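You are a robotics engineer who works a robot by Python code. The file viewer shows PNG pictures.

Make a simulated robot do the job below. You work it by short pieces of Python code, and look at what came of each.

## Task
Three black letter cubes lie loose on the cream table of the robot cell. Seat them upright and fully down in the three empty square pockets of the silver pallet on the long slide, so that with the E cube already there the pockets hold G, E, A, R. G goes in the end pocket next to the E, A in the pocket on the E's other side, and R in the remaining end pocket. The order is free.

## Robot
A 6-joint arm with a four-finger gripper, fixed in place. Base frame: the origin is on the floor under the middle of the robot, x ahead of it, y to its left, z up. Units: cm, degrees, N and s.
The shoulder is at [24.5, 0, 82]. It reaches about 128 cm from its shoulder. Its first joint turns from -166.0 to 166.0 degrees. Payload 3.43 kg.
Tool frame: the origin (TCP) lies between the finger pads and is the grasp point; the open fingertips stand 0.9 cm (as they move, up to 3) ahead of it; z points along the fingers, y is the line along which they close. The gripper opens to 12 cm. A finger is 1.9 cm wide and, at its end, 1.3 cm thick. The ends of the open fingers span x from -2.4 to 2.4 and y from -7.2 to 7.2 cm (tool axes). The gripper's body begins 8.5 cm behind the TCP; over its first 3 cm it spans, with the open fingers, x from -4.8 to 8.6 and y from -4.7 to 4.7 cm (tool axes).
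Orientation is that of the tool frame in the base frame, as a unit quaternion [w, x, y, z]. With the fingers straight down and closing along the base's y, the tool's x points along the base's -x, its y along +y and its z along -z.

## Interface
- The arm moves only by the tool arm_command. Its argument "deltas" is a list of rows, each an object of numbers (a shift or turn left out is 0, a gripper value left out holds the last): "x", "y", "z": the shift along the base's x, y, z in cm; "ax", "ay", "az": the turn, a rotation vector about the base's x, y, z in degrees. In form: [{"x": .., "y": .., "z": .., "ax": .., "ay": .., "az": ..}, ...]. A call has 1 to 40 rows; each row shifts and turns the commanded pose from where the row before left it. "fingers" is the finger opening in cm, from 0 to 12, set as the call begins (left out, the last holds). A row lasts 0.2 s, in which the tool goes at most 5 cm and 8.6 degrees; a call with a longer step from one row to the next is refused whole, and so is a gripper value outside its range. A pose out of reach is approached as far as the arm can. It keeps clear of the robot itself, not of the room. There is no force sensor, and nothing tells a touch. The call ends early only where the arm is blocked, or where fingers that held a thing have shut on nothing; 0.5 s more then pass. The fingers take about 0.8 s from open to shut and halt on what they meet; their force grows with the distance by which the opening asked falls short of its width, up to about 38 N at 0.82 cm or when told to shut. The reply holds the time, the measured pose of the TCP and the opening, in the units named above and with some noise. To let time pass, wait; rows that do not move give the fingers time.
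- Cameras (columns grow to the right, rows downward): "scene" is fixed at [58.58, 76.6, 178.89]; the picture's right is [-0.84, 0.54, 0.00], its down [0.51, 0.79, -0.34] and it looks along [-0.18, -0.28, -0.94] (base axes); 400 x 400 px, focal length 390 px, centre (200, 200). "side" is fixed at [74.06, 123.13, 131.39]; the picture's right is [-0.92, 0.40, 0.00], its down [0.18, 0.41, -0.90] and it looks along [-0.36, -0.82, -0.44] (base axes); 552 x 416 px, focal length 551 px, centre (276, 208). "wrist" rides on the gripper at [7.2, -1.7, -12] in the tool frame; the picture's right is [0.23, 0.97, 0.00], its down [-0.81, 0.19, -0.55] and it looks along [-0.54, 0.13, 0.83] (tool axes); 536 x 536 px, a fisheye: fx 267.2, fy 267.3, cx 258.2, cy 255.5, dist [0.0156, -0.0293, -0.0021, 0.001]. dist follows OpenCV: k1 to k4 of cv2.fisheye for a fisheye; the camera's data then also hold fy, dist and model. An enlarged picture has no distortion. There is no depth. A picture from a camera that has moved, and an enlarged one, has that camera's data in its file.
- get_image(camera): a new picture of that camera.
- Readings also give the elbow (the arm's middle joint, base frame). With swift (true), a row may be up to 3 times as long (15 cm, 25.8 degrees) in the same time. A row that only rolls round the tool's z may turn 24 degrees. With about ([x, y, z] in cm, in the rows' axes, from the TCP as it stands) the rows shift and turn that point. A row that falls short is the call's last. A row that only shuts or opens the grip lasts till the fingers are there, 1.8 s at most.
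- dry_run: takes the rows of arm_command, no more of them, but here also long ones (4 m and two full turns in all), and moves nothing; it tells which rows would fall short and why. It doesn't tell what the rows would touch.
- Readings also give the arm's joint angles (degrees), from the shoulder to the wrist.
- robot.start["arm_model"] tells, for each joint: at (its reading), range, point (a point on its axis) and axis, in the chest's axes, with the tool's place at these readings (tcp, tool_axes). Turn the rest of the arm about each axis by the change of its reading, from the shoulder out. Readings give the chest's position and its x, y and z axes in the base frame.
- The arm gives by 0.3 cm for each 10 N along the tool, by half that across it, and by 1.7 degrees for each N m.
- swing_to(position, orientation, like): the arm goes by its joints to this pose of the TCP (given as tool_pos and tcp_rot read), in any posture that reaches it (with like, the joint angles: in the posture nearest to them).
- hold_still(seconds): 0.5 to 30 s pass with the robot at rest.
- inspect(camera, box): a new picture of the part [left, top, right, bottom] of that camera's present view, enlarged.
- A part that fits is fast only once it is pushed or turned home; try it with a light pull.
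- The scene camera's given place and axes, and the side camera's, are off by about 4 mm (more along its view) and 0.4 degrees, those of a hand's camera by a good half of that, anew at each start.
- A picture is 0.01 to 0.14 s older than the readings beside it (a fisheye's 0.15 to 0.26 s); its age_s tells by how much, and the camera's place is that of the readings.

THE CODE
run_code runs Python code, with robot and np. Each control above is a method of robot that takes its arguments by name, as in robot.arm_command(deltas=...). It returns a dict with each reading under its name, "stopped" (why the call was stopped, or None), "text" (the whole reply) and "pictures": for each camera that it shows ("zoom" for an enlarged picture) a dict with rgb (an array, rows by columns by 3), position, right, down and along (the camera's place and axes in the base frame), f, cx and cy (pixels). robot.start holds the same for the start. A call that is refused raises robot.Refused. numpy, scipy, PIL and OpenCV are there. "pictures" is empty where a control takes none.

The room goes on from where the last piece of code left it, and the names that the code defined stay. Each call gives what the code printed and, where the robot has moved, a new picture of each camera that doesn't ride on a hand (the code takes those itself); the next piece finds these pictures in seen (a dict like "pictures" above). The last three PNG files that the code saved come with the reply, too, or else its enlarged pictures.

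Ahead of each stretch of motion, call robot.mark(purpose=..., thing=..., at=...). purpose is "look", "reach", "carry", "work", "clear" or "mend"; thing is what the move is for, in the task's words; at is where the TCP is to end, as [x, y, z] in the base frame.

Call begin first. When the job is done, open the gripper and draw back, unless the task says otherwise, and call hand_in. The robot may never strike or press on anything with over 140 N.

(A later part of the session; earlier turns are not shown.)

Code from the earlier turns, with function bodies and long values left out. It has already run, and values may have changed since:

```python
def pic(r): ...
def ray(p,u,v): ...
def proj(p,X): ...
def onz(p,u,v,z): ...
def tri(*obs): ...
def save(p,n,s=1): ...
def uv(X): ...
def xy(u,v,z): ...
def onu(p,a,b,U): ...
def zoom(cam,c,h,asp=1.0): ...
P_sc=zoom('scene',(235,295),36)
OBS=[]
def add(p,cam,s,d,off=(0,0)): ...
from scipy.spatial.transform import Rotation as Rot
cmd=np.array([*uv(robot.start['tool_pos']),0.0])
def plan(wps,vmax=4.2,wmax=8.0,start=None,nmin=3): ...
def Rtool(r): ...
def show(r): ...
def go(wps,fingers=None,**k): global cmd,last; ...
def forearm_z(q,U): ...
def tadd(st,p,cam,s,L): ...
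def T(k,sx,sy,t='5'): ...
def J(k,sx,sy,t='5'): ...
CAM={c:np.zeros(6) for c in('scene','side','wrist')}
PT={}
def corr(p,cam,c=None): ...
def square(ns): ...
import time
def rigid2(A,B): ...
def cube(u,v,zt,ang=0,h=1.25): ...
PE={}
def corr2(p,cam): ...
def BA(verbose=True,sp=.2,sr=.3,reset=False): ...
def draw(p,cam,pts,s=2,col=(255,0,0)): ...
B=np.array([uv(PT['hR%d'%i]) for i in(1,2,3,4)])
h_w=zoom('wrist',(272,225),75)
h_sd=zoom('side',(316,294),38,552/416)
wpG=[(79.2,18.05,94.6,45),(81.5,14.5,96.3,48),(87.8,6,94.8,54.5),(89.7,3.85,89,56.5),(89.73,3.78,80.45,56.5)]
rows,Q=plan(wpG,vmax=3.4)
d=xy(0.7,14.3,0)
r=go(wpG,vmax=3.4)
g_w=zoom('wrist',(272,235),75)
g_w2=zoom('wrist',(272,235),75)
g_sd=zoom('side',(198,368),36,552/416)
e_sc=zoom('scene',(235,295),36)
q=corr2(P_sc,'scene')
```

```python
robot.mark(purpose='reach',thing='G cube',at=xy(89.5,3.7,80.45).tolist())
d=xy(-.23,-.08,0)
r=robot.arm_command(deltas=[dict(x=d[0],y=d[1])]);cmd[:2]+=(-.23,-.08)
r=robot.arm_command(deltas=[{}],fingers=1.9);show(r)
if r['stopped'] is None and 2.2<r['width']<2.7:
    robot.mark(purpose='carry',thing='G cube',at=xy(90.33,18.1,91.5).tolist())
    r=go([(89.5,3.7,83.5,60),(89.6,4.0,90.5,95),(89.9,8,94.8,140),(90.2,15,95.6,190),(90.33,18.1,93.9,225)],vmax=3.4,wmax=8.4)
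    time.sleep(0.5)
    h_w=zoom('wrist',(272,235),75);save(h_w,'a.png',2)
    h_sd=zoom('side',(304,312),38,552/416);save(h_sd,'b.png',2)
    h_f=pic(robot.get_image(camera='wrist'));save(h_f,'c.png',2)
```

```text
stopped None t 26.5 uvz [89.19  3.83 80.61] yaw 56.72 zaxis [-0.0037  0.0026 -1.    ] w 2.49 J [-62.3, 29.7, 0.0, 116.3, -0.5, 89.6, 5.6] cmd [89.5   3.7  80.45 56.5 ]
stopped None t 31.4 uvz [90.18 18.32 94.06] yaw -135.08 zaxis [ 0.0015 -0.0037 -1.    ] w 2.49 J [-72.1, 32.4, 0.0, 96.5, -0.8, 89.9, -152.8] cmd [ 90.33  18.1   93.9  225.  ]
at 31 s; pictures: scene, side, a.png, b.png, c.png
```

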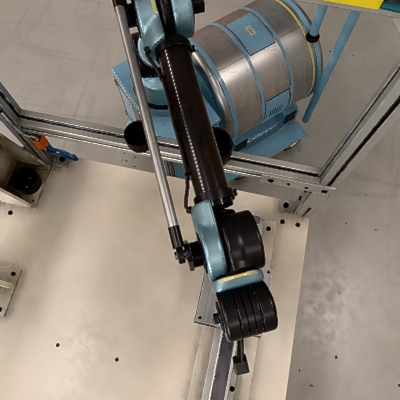

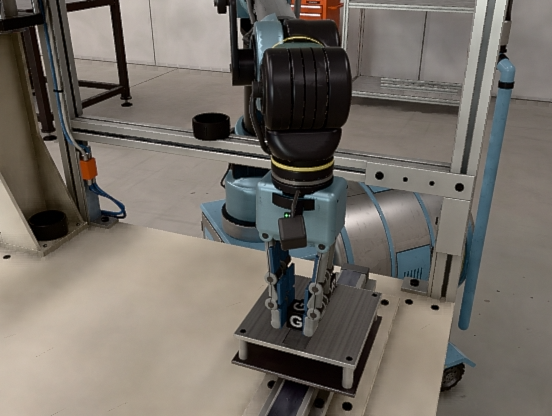

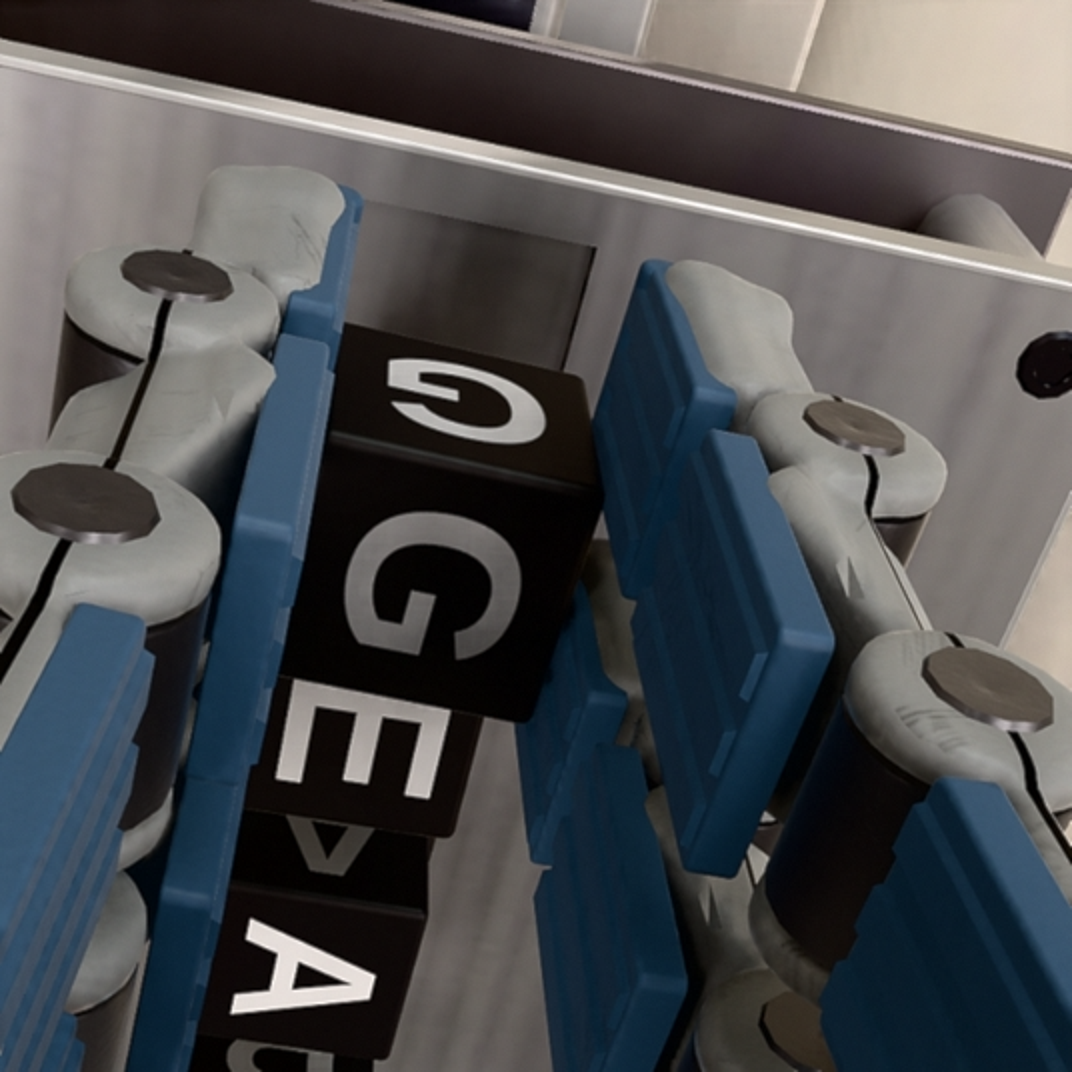

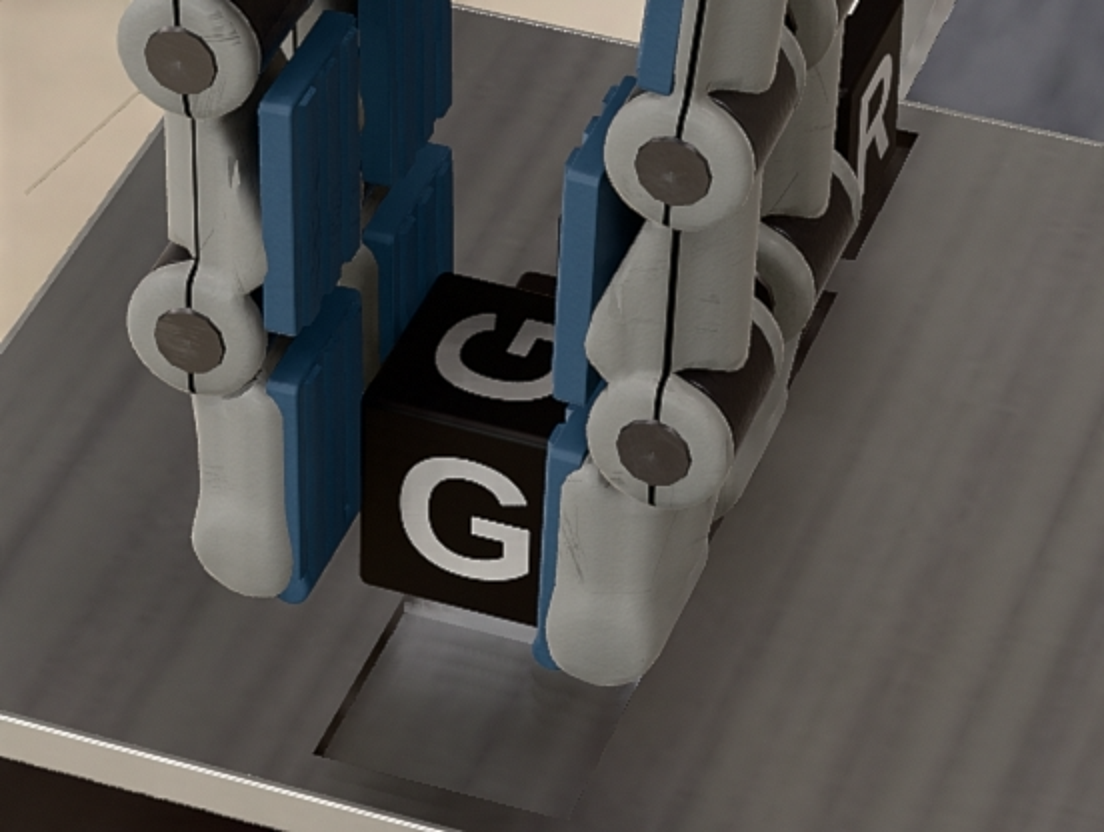

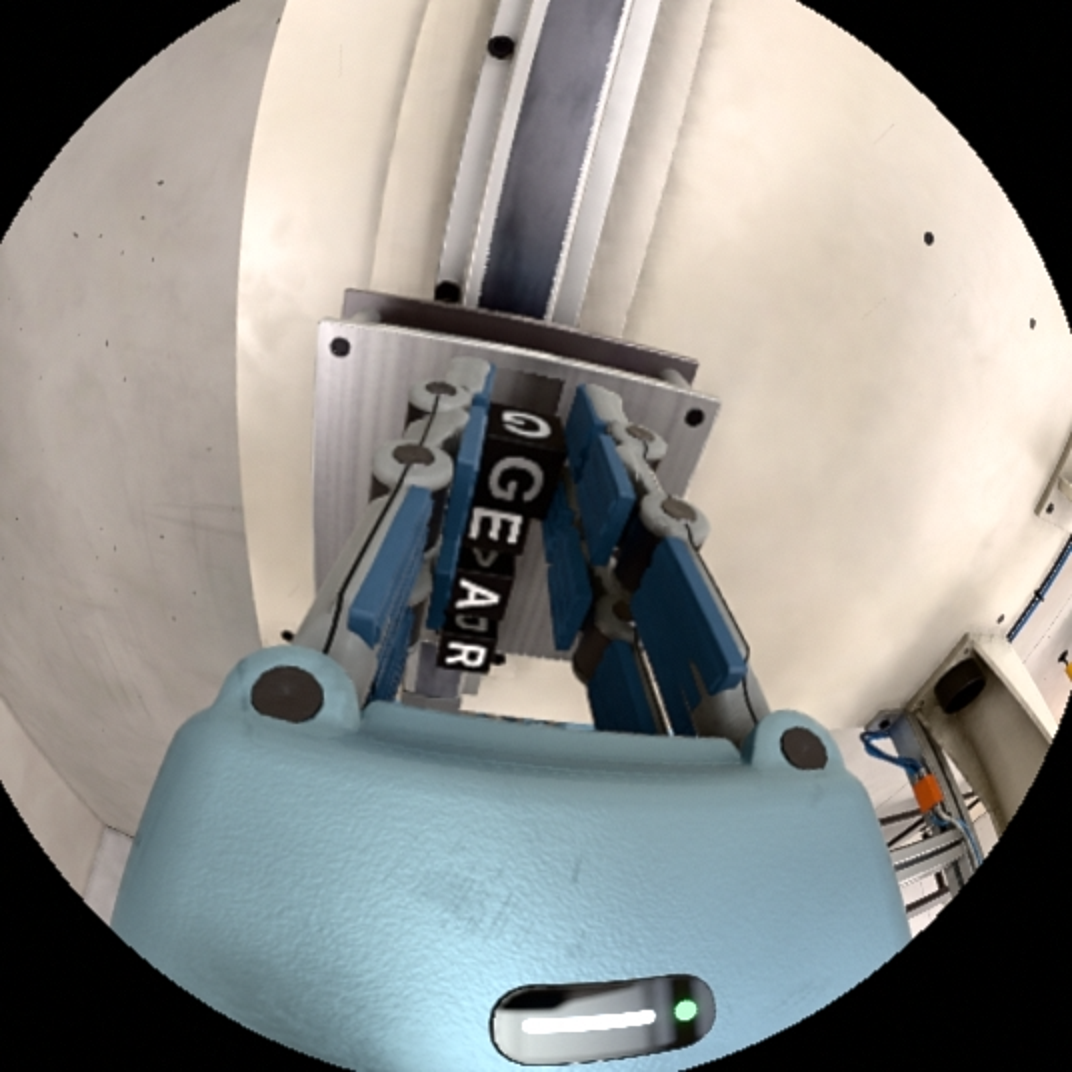

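```python
add(h_w,'wrist',2,dict(pGd=(597,247),E4=(452,709),E1=(428,800),E2=(274,779),fA1=(229,1016),fA2=(251,918),fA3=(376,973),fA4=(368,999),hG1=(437,596),hG2=(412,590),hG3=(419,655),hG4=(457,661),hG5=(457,398),hG6=(388,385),hG7=(389,361)))
add(h_sd,'side',2,dict(pGd=(312,754),hG1=(506,351),hG2=(528,355),hG3=(527,318),hG4=(495,312),hG5=(471,516),hG6=(531,529),hG7=(528,572)))
add(h_f,'wrist',2,dict(s3=(340,347),s4=(694,417)))
BA(False)
q=corr2(g_w,'wrist');zt=79.3
cor=np.array([uv(onz(q,a/2,b/2,zt)) for a,b in[(319,389),(604,452),(527,686),(265,632)]])
A=np.array([uv(onz(q,a/2,b/2,zt)) for a,b in[(436,555),(410,550),(417,616),(454,622)]])
B=np.array([uv(PT['hG%d'%i]) for i in range(1,8)]);print(B)
print('held by offset',B[:4].mean(0)[:2]+Rot.from_euler('z',168.4,degrees=True).apply(cor.mean(0)-A.mean(0))[:2],square(['pG'+i for i in 'abcd']))
q=corr2(h_w,'wrist')
for zt in (B[:4,2].mean()-.03,92.85): print(zt,[uv(onz(q,a/2,b/2,zt)) for a,b in[(330,437),(604,492),(528,723),(280,676)]])
print('E',[uv(PT['E%d'%i]) for i in(1,2,3,4)])
```

```text
rms 0.6529375202879735 max 4.071273508047923 2
 res E4 scene 2167.8 [ 0.4 -1.9]
 res E4 side 3017.2 [ 1.1 -1.3]
 res A3 side 4226.0 [-2.6  1.3]
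 res G2 wrist 1404.1 [ 1.3 -1.7]
 res G3 wrist 1404.1 [1.7 0. ]
 res A3 wrist 941.4 [1.5 1.7]
 res pGd wrist 887.9 [1.5 0.9]
 res E4 wrist 887.9 [ 2.1 -3.3]
[[89.51 18.13 92.71]
 [89.54 18.37 92.75]
 [88.88 18.15 92.72]
 [88.88 17.79 92.7 ]
 [90.89 18.25 91.57]
 [90.87 18.89 91.57]
 [90.85 18.87 90.99]]
held by offset [89.59328736 18.21098386] (array([89.97, 18.17, 88.33]), np.float64(0.4), np.float64(2.88))
92.68999999999998 [array([90.81, 19.35, 92.69]), array([90.81, 16.97, 92.69]), array([88.35, 16.99, 92.69]), array([88.37, 19.33, 92.69])]
92.85 [array([90.88, 19.36, 92.85]), array([90.88, 17.01, 92.85]), array([88.45, 17.03, 92.85]), array([88.47, 19.34, 92.85])]
E [array([85.74, 17.28, 90.61]), array([85.65, 18.99, 90.62]), array([87.05, 19.02, 90.6 ]), array([87.07, 17.3 , 90.61])]
at 31 s; pictures: none, as the robot has not moved
```

```python
OBS[:]=[o for o in OBS if not(o[0]=='E4' and o[2] is h_w)]
BA(False)
B=np.array([uv(PT['hG%d'%i]) for i in range(1,8)]);print(B)
print('held by offset',B[:4].mean(0)[:2]+Rot.from_euler('z',168.4,degrees=True).apply(cor.mean(0)-A.mean(0))[:2],square(['pG'+i for i in 'abcd']))
q=corr2(h_w,'wrist')
for zt in (B[:4,2].mean()-.03,): print(zt,[uv(onz(q,a/2,b/2,zt)) for a,b in[(330,437),(604,492),(528,723),(280,676)]])
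print('E',[uv(PT['E%d'%i]) for i in(1,2,3,4)])
print('pocket edge',[uv(onz(q,a/2,b/2,88.34)) for a,b in[(365,202),(597,247),(563,370)]])
print('cube bottom edge',[uv(onz(q,a/2,b/2,zt-2.42)) for a,b in[(345,322),(583,375)]])
```

```text
rms 0.5848819815947212 max 3.205217535824545 2
 res A3 side 4226.0 [-2.6  1.3]
 res G2 wrist 1404.1 [ 1.3 -1.6]
 res G3 wrist 1404.1 [1.7 0.1]
 res A3 wrist 941.4 [1.5 1.7]
 res E1 wrist 887.9 [ 1.4 -0.8]
[[89.42 18.11 92.62]
 [89.45 18.36 92.65]
 [88.79 18.13 92.62]
 [88.79 17.77 92.6 ]
 [90.82 18.24 91.48]
 [90.81 18.88 91.49]
 [90.8  18.87 90.91]]
held by offset [89.50328736 18.19348386] (array([89.98, 18.18, 88.31]), np.float64(0.3), np.float64(2.88))
92.5925 [array([90.72, 19.34, 92.59]), array([90.72, 16.94, 92.59]), array([88.25, 16.97, 92.59]), array([88.27, 19.32, 92.59])]
E [array([85.75, 17.29, 90.6 ]), array([85.66, 19.  , 90.61]), array([87.07, 19.03, 90.59]), array([87.11, 17.31, 90.58])]
pocket edge [array([91.37, 19.23, 88.34]), array([91.43, 16.79, 88.34]), array([90.04, 16.77, 88.34])]
cube bottom edge [array([90.79, 19.28, 90.17]), array([90.76, 16.92, 90.17])]
at 31 s; pictures: none, as the robot has not moved
```

```python
k1=zoom('wrist',(236,305),42);k2=zoom('wrist',(185,178),42);k3=zoom('wrist',(330,205),42)
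save(draw(k1,'wrist',[PT[n] for n in('E1','E2','fA1','fA2','fA3','fA4')]),'a.png')
save(np.hstack([draw(k2,'wrist',[PT['s3']],s=1.5),draw(k3,'wrist',[PT['s4'],PT['pGd']],s=1.5)]),'b.png')
k4=zoom('side',(296,345),50,552/416);save(draw(k4,'side',[PT[n] for n in('s3','s4','pGd','pGc')]),'c.png')
print({tuple(np.round(k)):(v+CAM['wrist']).round(2) for k,v in PE.items()});print(uv(corr2(h_w,'wrist')['position']),uv(h_w['position']))
```

```text
{(np.float64(3.0), np.float64(51.0), np.float64(127.0)): array([-0.29,  0.29,  0.01,  0.16,  0.39, -0.11]), (np.float64(42.0), np.float64(65.0), np.float64(106.0)): array([-0.09,  0.14, -0.12,  0.07,  0.09, -0.06]), (np.float64(73.0), np.float64(28.0), np.float64(99.0)): array([-0.29,  0.04,  0.09,  0.21,  0.14, -0.24]), (np.float64(42.0), np.float64(65.0), np.float64(104.0)): array([-0.12,  0.29,  0.07,  0.07,  0.24, -0.14]), (np.float64(39.0), np.float64(62.0), np.float64(106.0)): array([-0.09,  0.25,  0.02,  0.03, -0.4 , -0.18]), (np.float64(55.0), np.float64(83.0), np.float64(106.0)): array([-0.22,  0.15, -0.17,  0.21,  0.68,  0.71])}
[ 97.16  20.19 106.22] [ 97.24  19.98 105.99]
at 31 s; pictures: a.png, b.png, c.png
```

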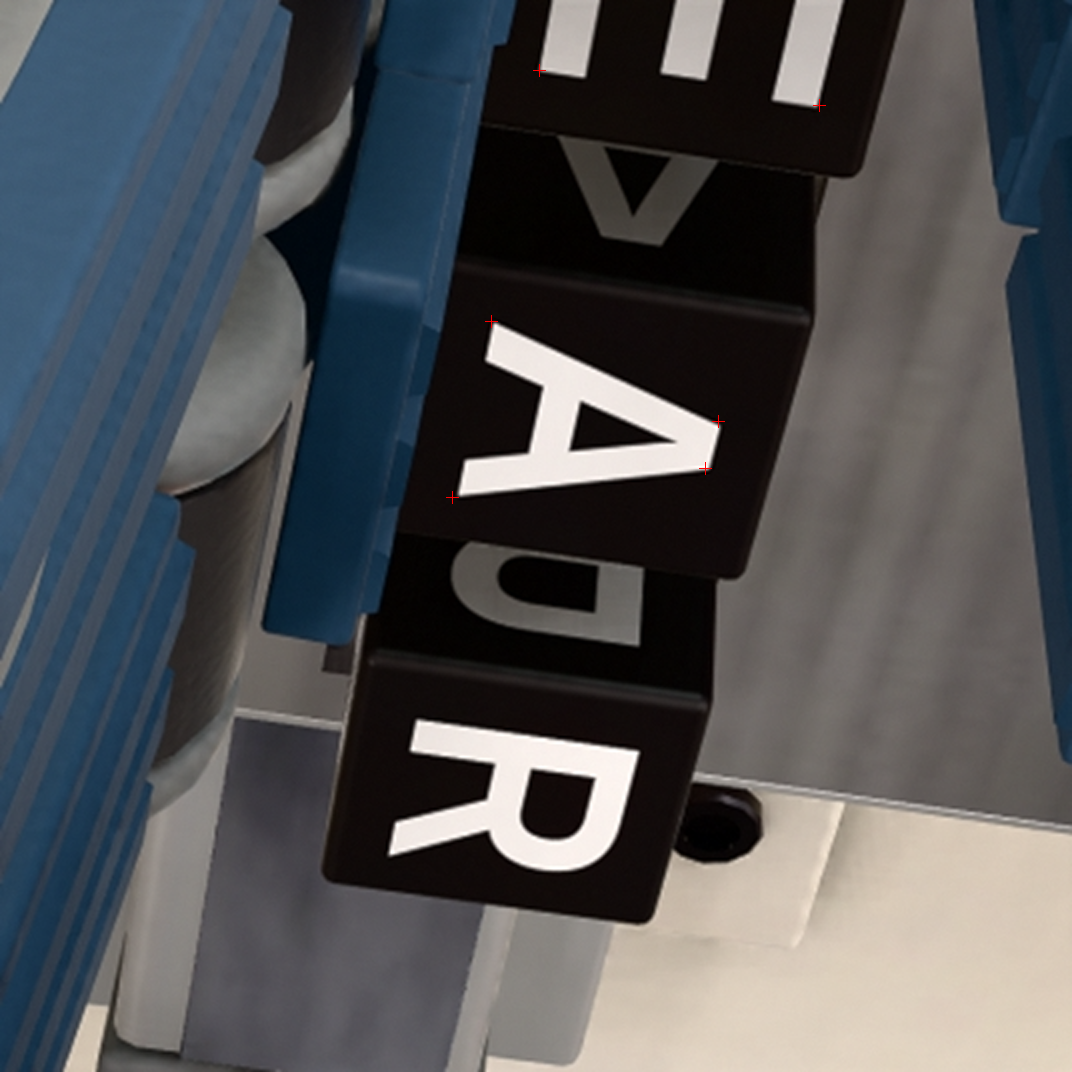

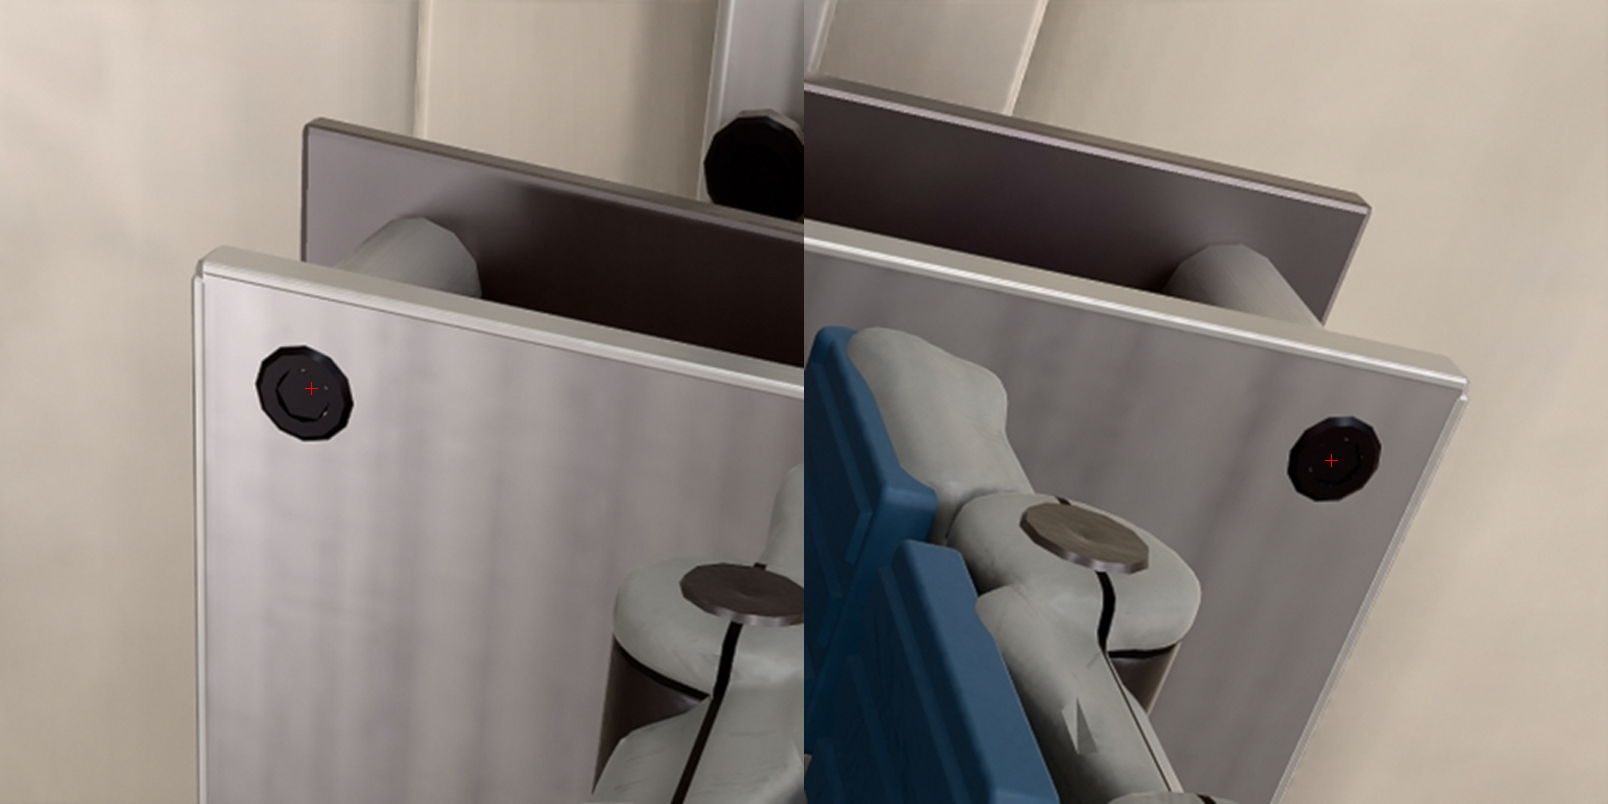

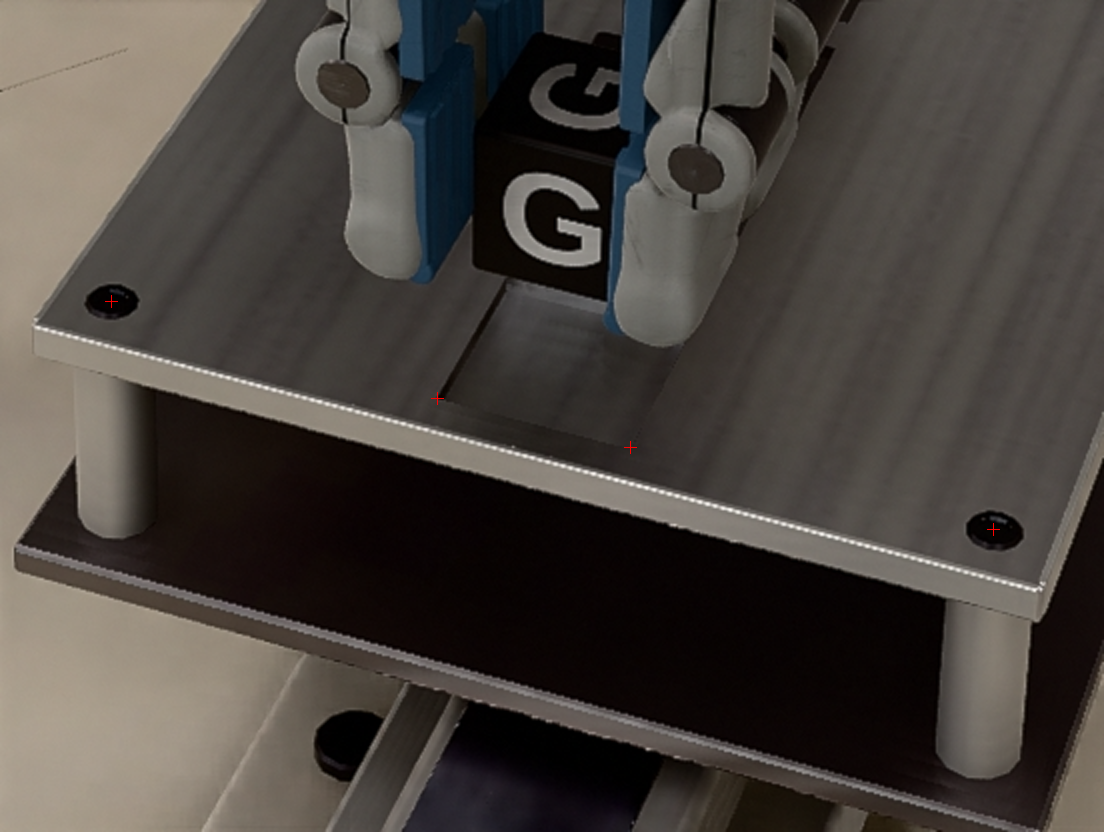

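```python
k5=zoom('side',(312,300),38,552/416)
add(k5,'side',2,dict(fR1=(611,162),fR2=(741,192),fR3=(773,124)))
add(e_sc,'scene',2.5,dict(fR1=(512,176),fR2=(611,196),fR3=(628,105),fA1=(589,328),fA2=(571,427),fA3=(477,370),fA4=(481,345)))
add(k1,'wrist',2,dict(fR1=(641,752),fR2=(416,719),fR3=(387,857),pRb=(322,671)))
add(k2,'wrist',1.5,dict(s3=(304.5,393)));add(k3,'wrist',1.5,dict(s4=(1334,459)),(804,0))
add(k4,'side',2,dict(s3=(994.5,530.5),s4=(111.5,301.5)))
add(h_f,'wrist',2,dict(bolt=(884,722)))
BA(False,sp=.25,sr=.45)
B=np.array([uv(PT['hG%d'%i]) for i in range(1,8)]);print(B)
print('held by offset',B[:4].mean(0)[:2]+Rot.from_euler('z',168.4,degrees=True).apply(cor.mean(0)-A.mean(0))[:2],square(['pG'+i for i in 'abcd']))
q=corr2(h_w,'wrist');zt=B[:4,2].mean()-.03
print(zt,[uv(onz(q,a/2,b/2,zt)) for a,b in[(330,437),(604,492),(528,723),(280,676)]])
print('E',[uv(PT['E%d'%i]) for i in(1,2,3,4)],'R',[uv(PT['fR%d'%i]) for i in(1,2,3)])
print('pocket edge',[uv(onz(q,a/2,b/2,88.34)) for a,b in[(365,202),(597,247),(563,370)]])
print({tuple(np.round(k)):(v+CAM['wrist']).round(2) for k,v in PE.items()});print(uv(q['position']))
```

```text
rms 0.6310589003819592 max 3.204226625305182 2
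 res A3 side 4226.0 [-2.6  1.3]
 res G2 wrist 1404.1 [ 1.3 -1.6]
 res G3 wrist 1404.1 [1.6 0.1]
 res A3 wrist 941.4 [1.4 1.7]
 res E1 wrist 887.9 [ 2.2 -0.8]
 res E2 wrist 887.9 [1.7 0.2]
 res hG6 wrist 887.9 [-1.6  0.3]
 res hG6 side 3017.2 [-2.   0.1]
 res pRb wrist 1602.0 [-1.6 -0.2]
 res bolt wrist 267.2 [-1.9  0.1]
[[89.48 18.13 92.69]
 [89.51 18.37 92.72]
 [88.85 18.15 92.69]
 [88.84 17.79 92.67]
 [90.86 18.24 91.54]
 [90.85 18.88 91.55]
 [90.83 18.87 90.97]]
held by offset [89.56078736 18.21098386] (array([89.98, 18.18, 88.34]), np.float64(0.3), np.float64(2.88))
92.66250000000001 [array([90.79, 19.33, 92.66]), array([90.77, 16.95, 92.66]), array([88.3 , 16.99, 92.66]), array([88.34, 19.33, 92.66])]
E [array([85.76, 17.3 , 90.63]), array([85.66, 19.01, 90.63]), array([87.08, 19.03, 90.62]), array([87.12, 17.31, 90.61])] R [array([79.95, 17.31, 90.69]), array([79.89, 18.92, 90.63]), array([78.43, 18.9 , 90.66])]
pocket edge [array([91.38, 19.22, 88.34]), array([91.42, 16.77, 88.34]), array([90.02, 16.76, 88.34])]
{(np.float64(3.0), np.float64(51.0), np.float64(127.0)): array([-0.28,  0.21, -0.04,  0.08,  0.37, -0.15]), (np.float64(42.0), np.float64(65.0), np.float64(106.0)): array([-0.06,  0.13, -0.14, -0.02, -0.01, -0.15]), (np.float64(73.0), np.float64(28.0), np.float64(99.0)): array([-0.28,  0.07,  0.01,  0.16,  0.08, -0.28]), (np.float64(42.0), np.float64(65.0), np.float64(104.0)): array([-0.1 ,  0.28,  0.05, -0.03,  0.16, -0.24]), (np.float64(39.0), np.float64(62.0), np.float64(106.0)): array([-0.01,  0.18,  0.  , -0.18, -0.62, -0.47]), (np.float64(55.0), np.float64(83.0), np.float64(106.0)): array([-0.13,  0.03, -0.2 , -0.17,  0.35,  1.  ])}
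[ 97.29  20.13 106.17]
at 31 s; pictures: 086_zoom.png
```

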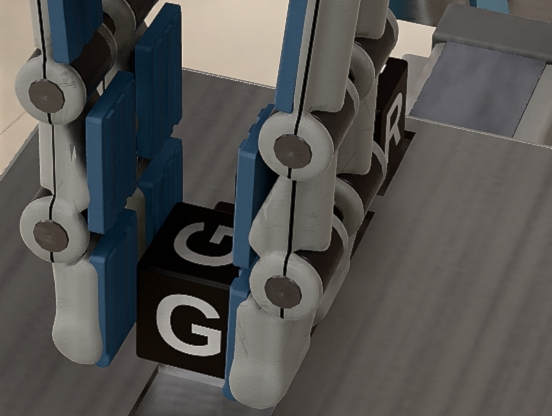

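```python
robot.mark(purpose='carry',thing='G cube',at=xy(90.71,18.09,91.65).tolist())
r=go([(90.71,18.09,92.9,225.7),(90.71,18.09,91.65,225.7)],vmax=0.8)
time.sleep(0.5)
s_w=zoom('wrist',(272,235),75);save((255*(s_w['rgb']/255.)**.6).astype(np.uint8),'a.png',2)
s_sd=zoom('side',(300,322),35,552/416);save((255*(s_sd['rgb']/255.)**.7).astype(np.uint8),'b.png',2)
```

```text
stopped None t 32.8 uvz [90.41 18.19 91.89] yaw -134.1 zaxis [-0.0029 -0.0034 -1.    ] w 2.49 J [-71.9, 33.1, 0.0, 98.9, -0.6, 89.9, -154.0] cmd [ 90.71  18.09  91.65 225.7 ]
at 33 s; pictures: scene, side, a.png, b.png
```

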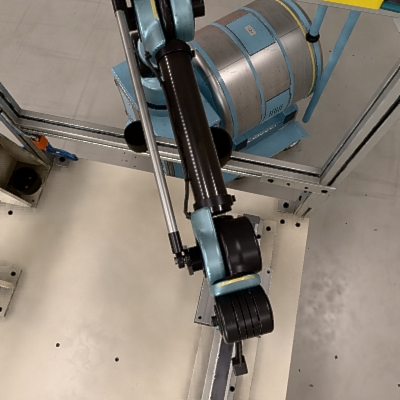

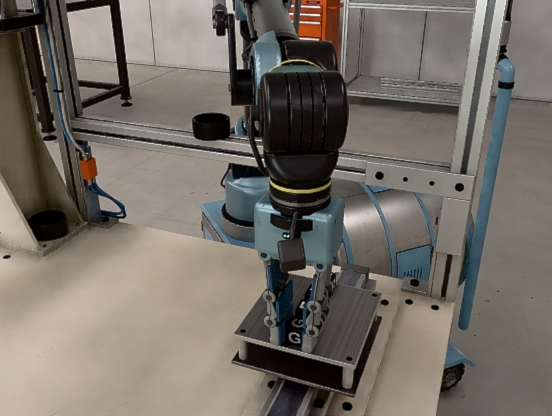

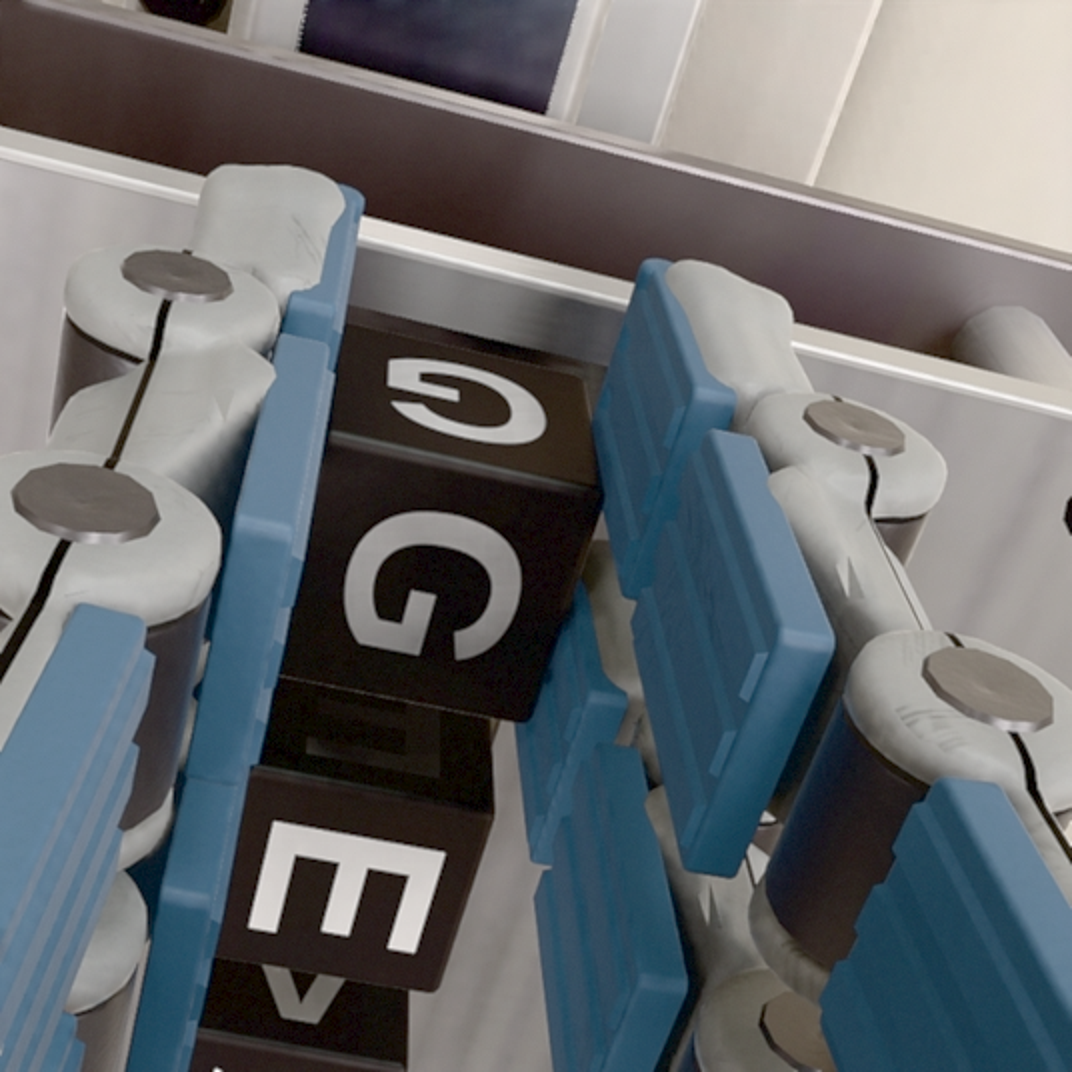

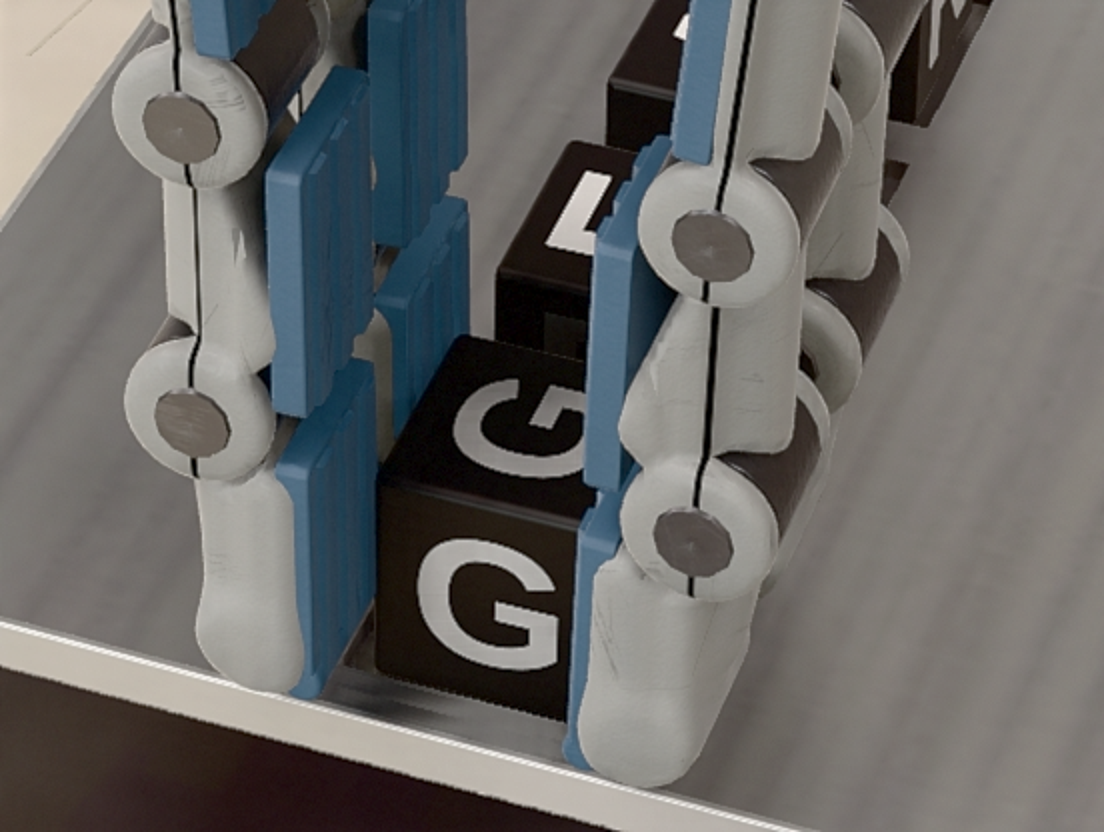

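```python
robot.mark(purpose='clear',thing='G cube',at=xy(89,5,101).tolist())
r=robot.arm_command(deltas=[{}],fingers=6.0);show(r)
r=go([(90.71,18.05,95,225.7),(90.3,14.5,99,225.7),(89,5,101,225.7)],vmax=3.4)
time.sleep(0.5)
f_sc=zoom('scene',(235,295),36);save(f_sc,'a.png',2.5)
f_sd=zoom('side',(309,311),38,552/416);save((255*(f_sd['rgb']/255.)**.75).astype(np.uint8),'b.png',2)
```

```text
stopped None t 33.6 uvz [90.64 18.14 91.8 ] yaw -134.1 zaxis [-0.0037 -0.0016 -1.    ] w 6.04 J [-71.8, 33.2, 0.0, 99.0, -0.5, 89.9, -154.1] cmd [ 90.71  18.09  91.65 225.7 ]
stopped None t 35.7 uvz [ 88.83   5.07 101.21] yaw -134.1 zaxis [-0.0037 -0.0016 -1.    ] w 6.04 J [-63.5, 23.7, 0.0, 91.8, -0.5, 89.8, -162.4] cmd [ 89.    5.  101.  225.7]
at 36 s; pictures: scene, side, a.png, b.png
```

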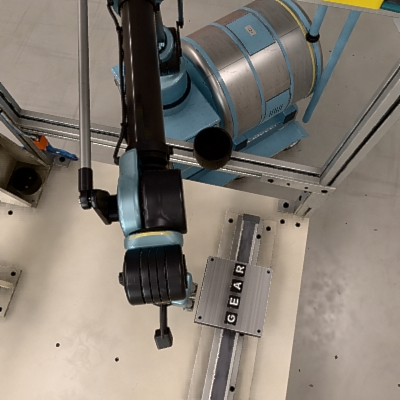

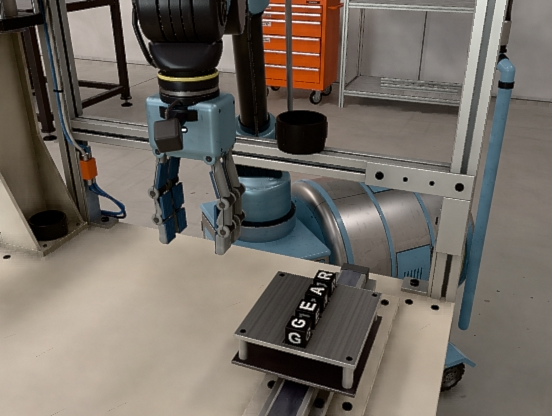

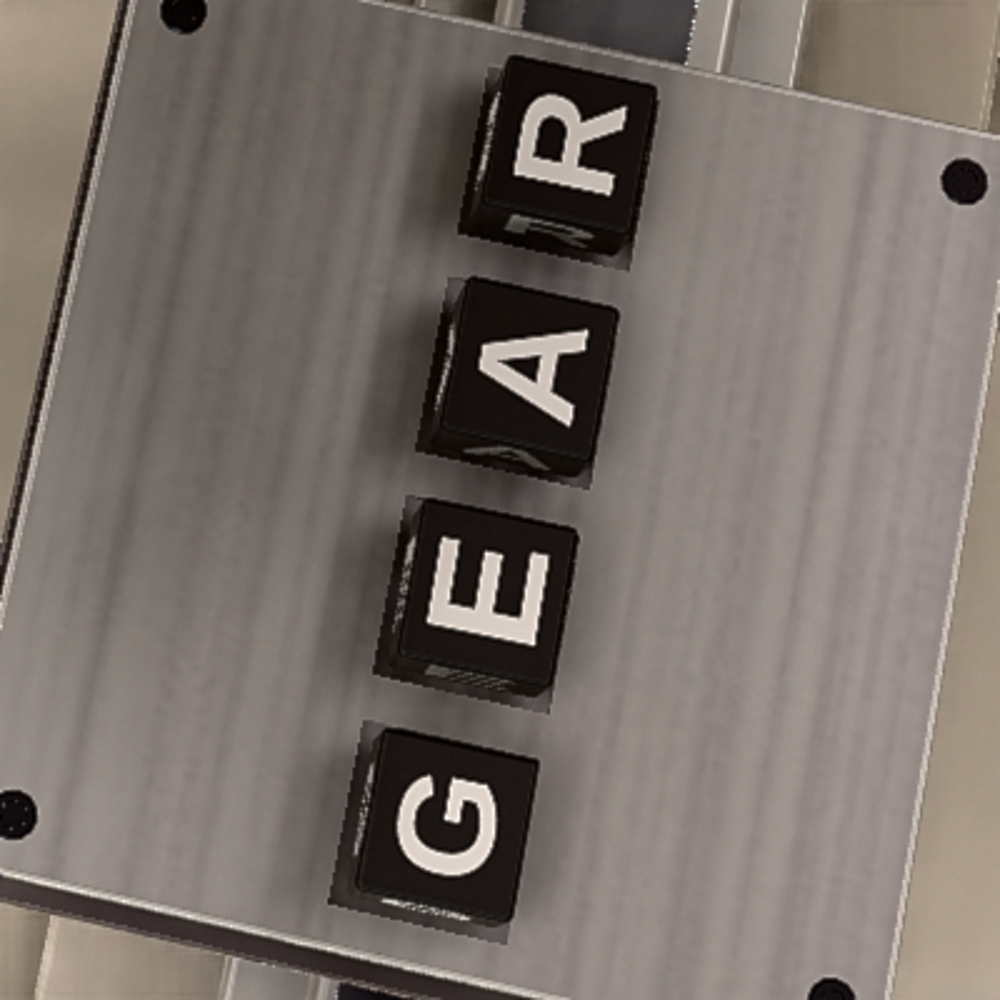

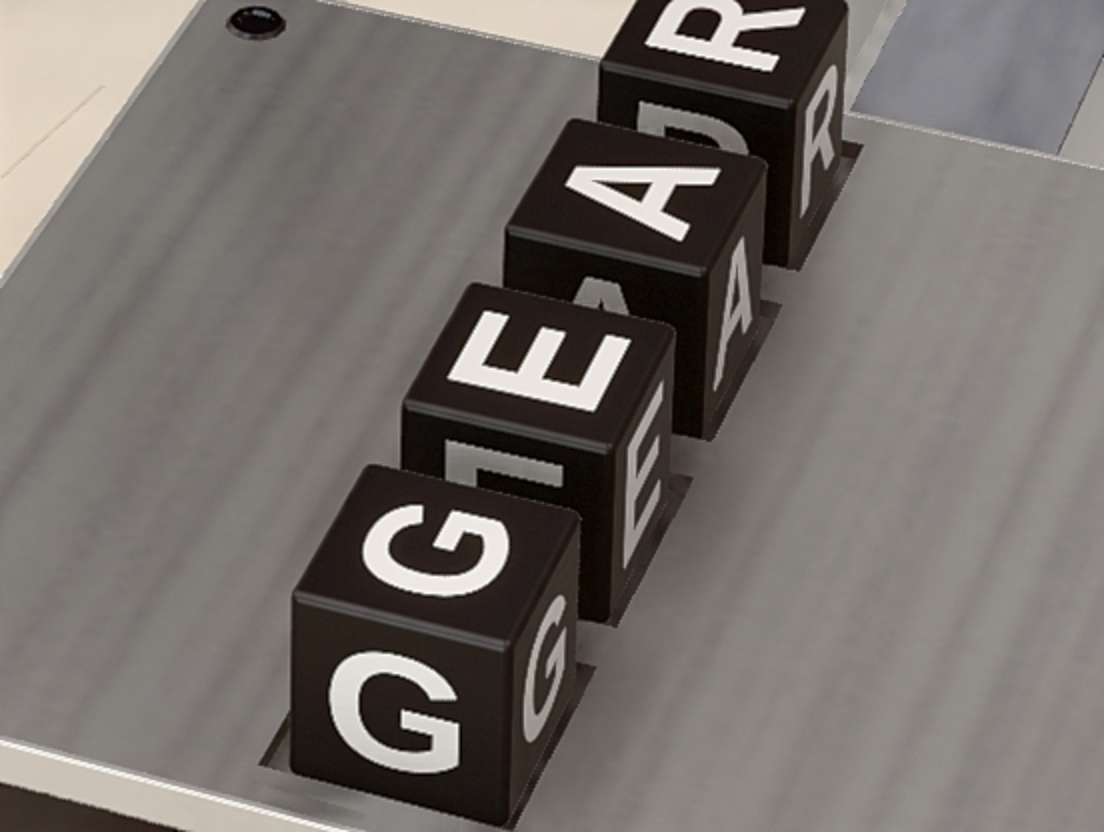

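```python
a=corr2(f_sc,'scene');b=corr2(f_sd,'side')
for n,p,q in [('G',(443,819),(432,546)),('G',(448,778),(452,512)),('G',(430,773),(422,504)),('E',(426,627),(447,378)),('E',(549,554),(631,338)),('A',(477,370),(565,185)),('A',(589,328),(721,168)),('R',(512,176),(644,42)),('R',(611,196),(774,72))]:
    X,e=tri((a,p[0]/2.5,p[1]/2.5),(b,q[0]/2,q[1]/2));print(n,uv(X),e)
```

```text
G [89.93 18.13 90.57] [0.0, 0.0]
G [89.3  18.11 90.56] [0.02, 0.02]
G [89.3  17.8  90.58] [0.01, 0.01]
E [87.16 17.31 90.64] [0.0, 0.0]
E [85.64 18.99 90.62] [0.01, 0.01]
A [83.09 17.34 90.61] [0.0, 0.0]
A [82.05 18.95 90.61] [0.01, 0.01]
R [79.95 17.31 90.67] [0.0, 0.0]
R [79.9  18.93 90.61] [0.01, 0.01]
at 36 s; pictures: none, as the robot has not moved
```

Request:
hand_in()

```text
Handed in.
```

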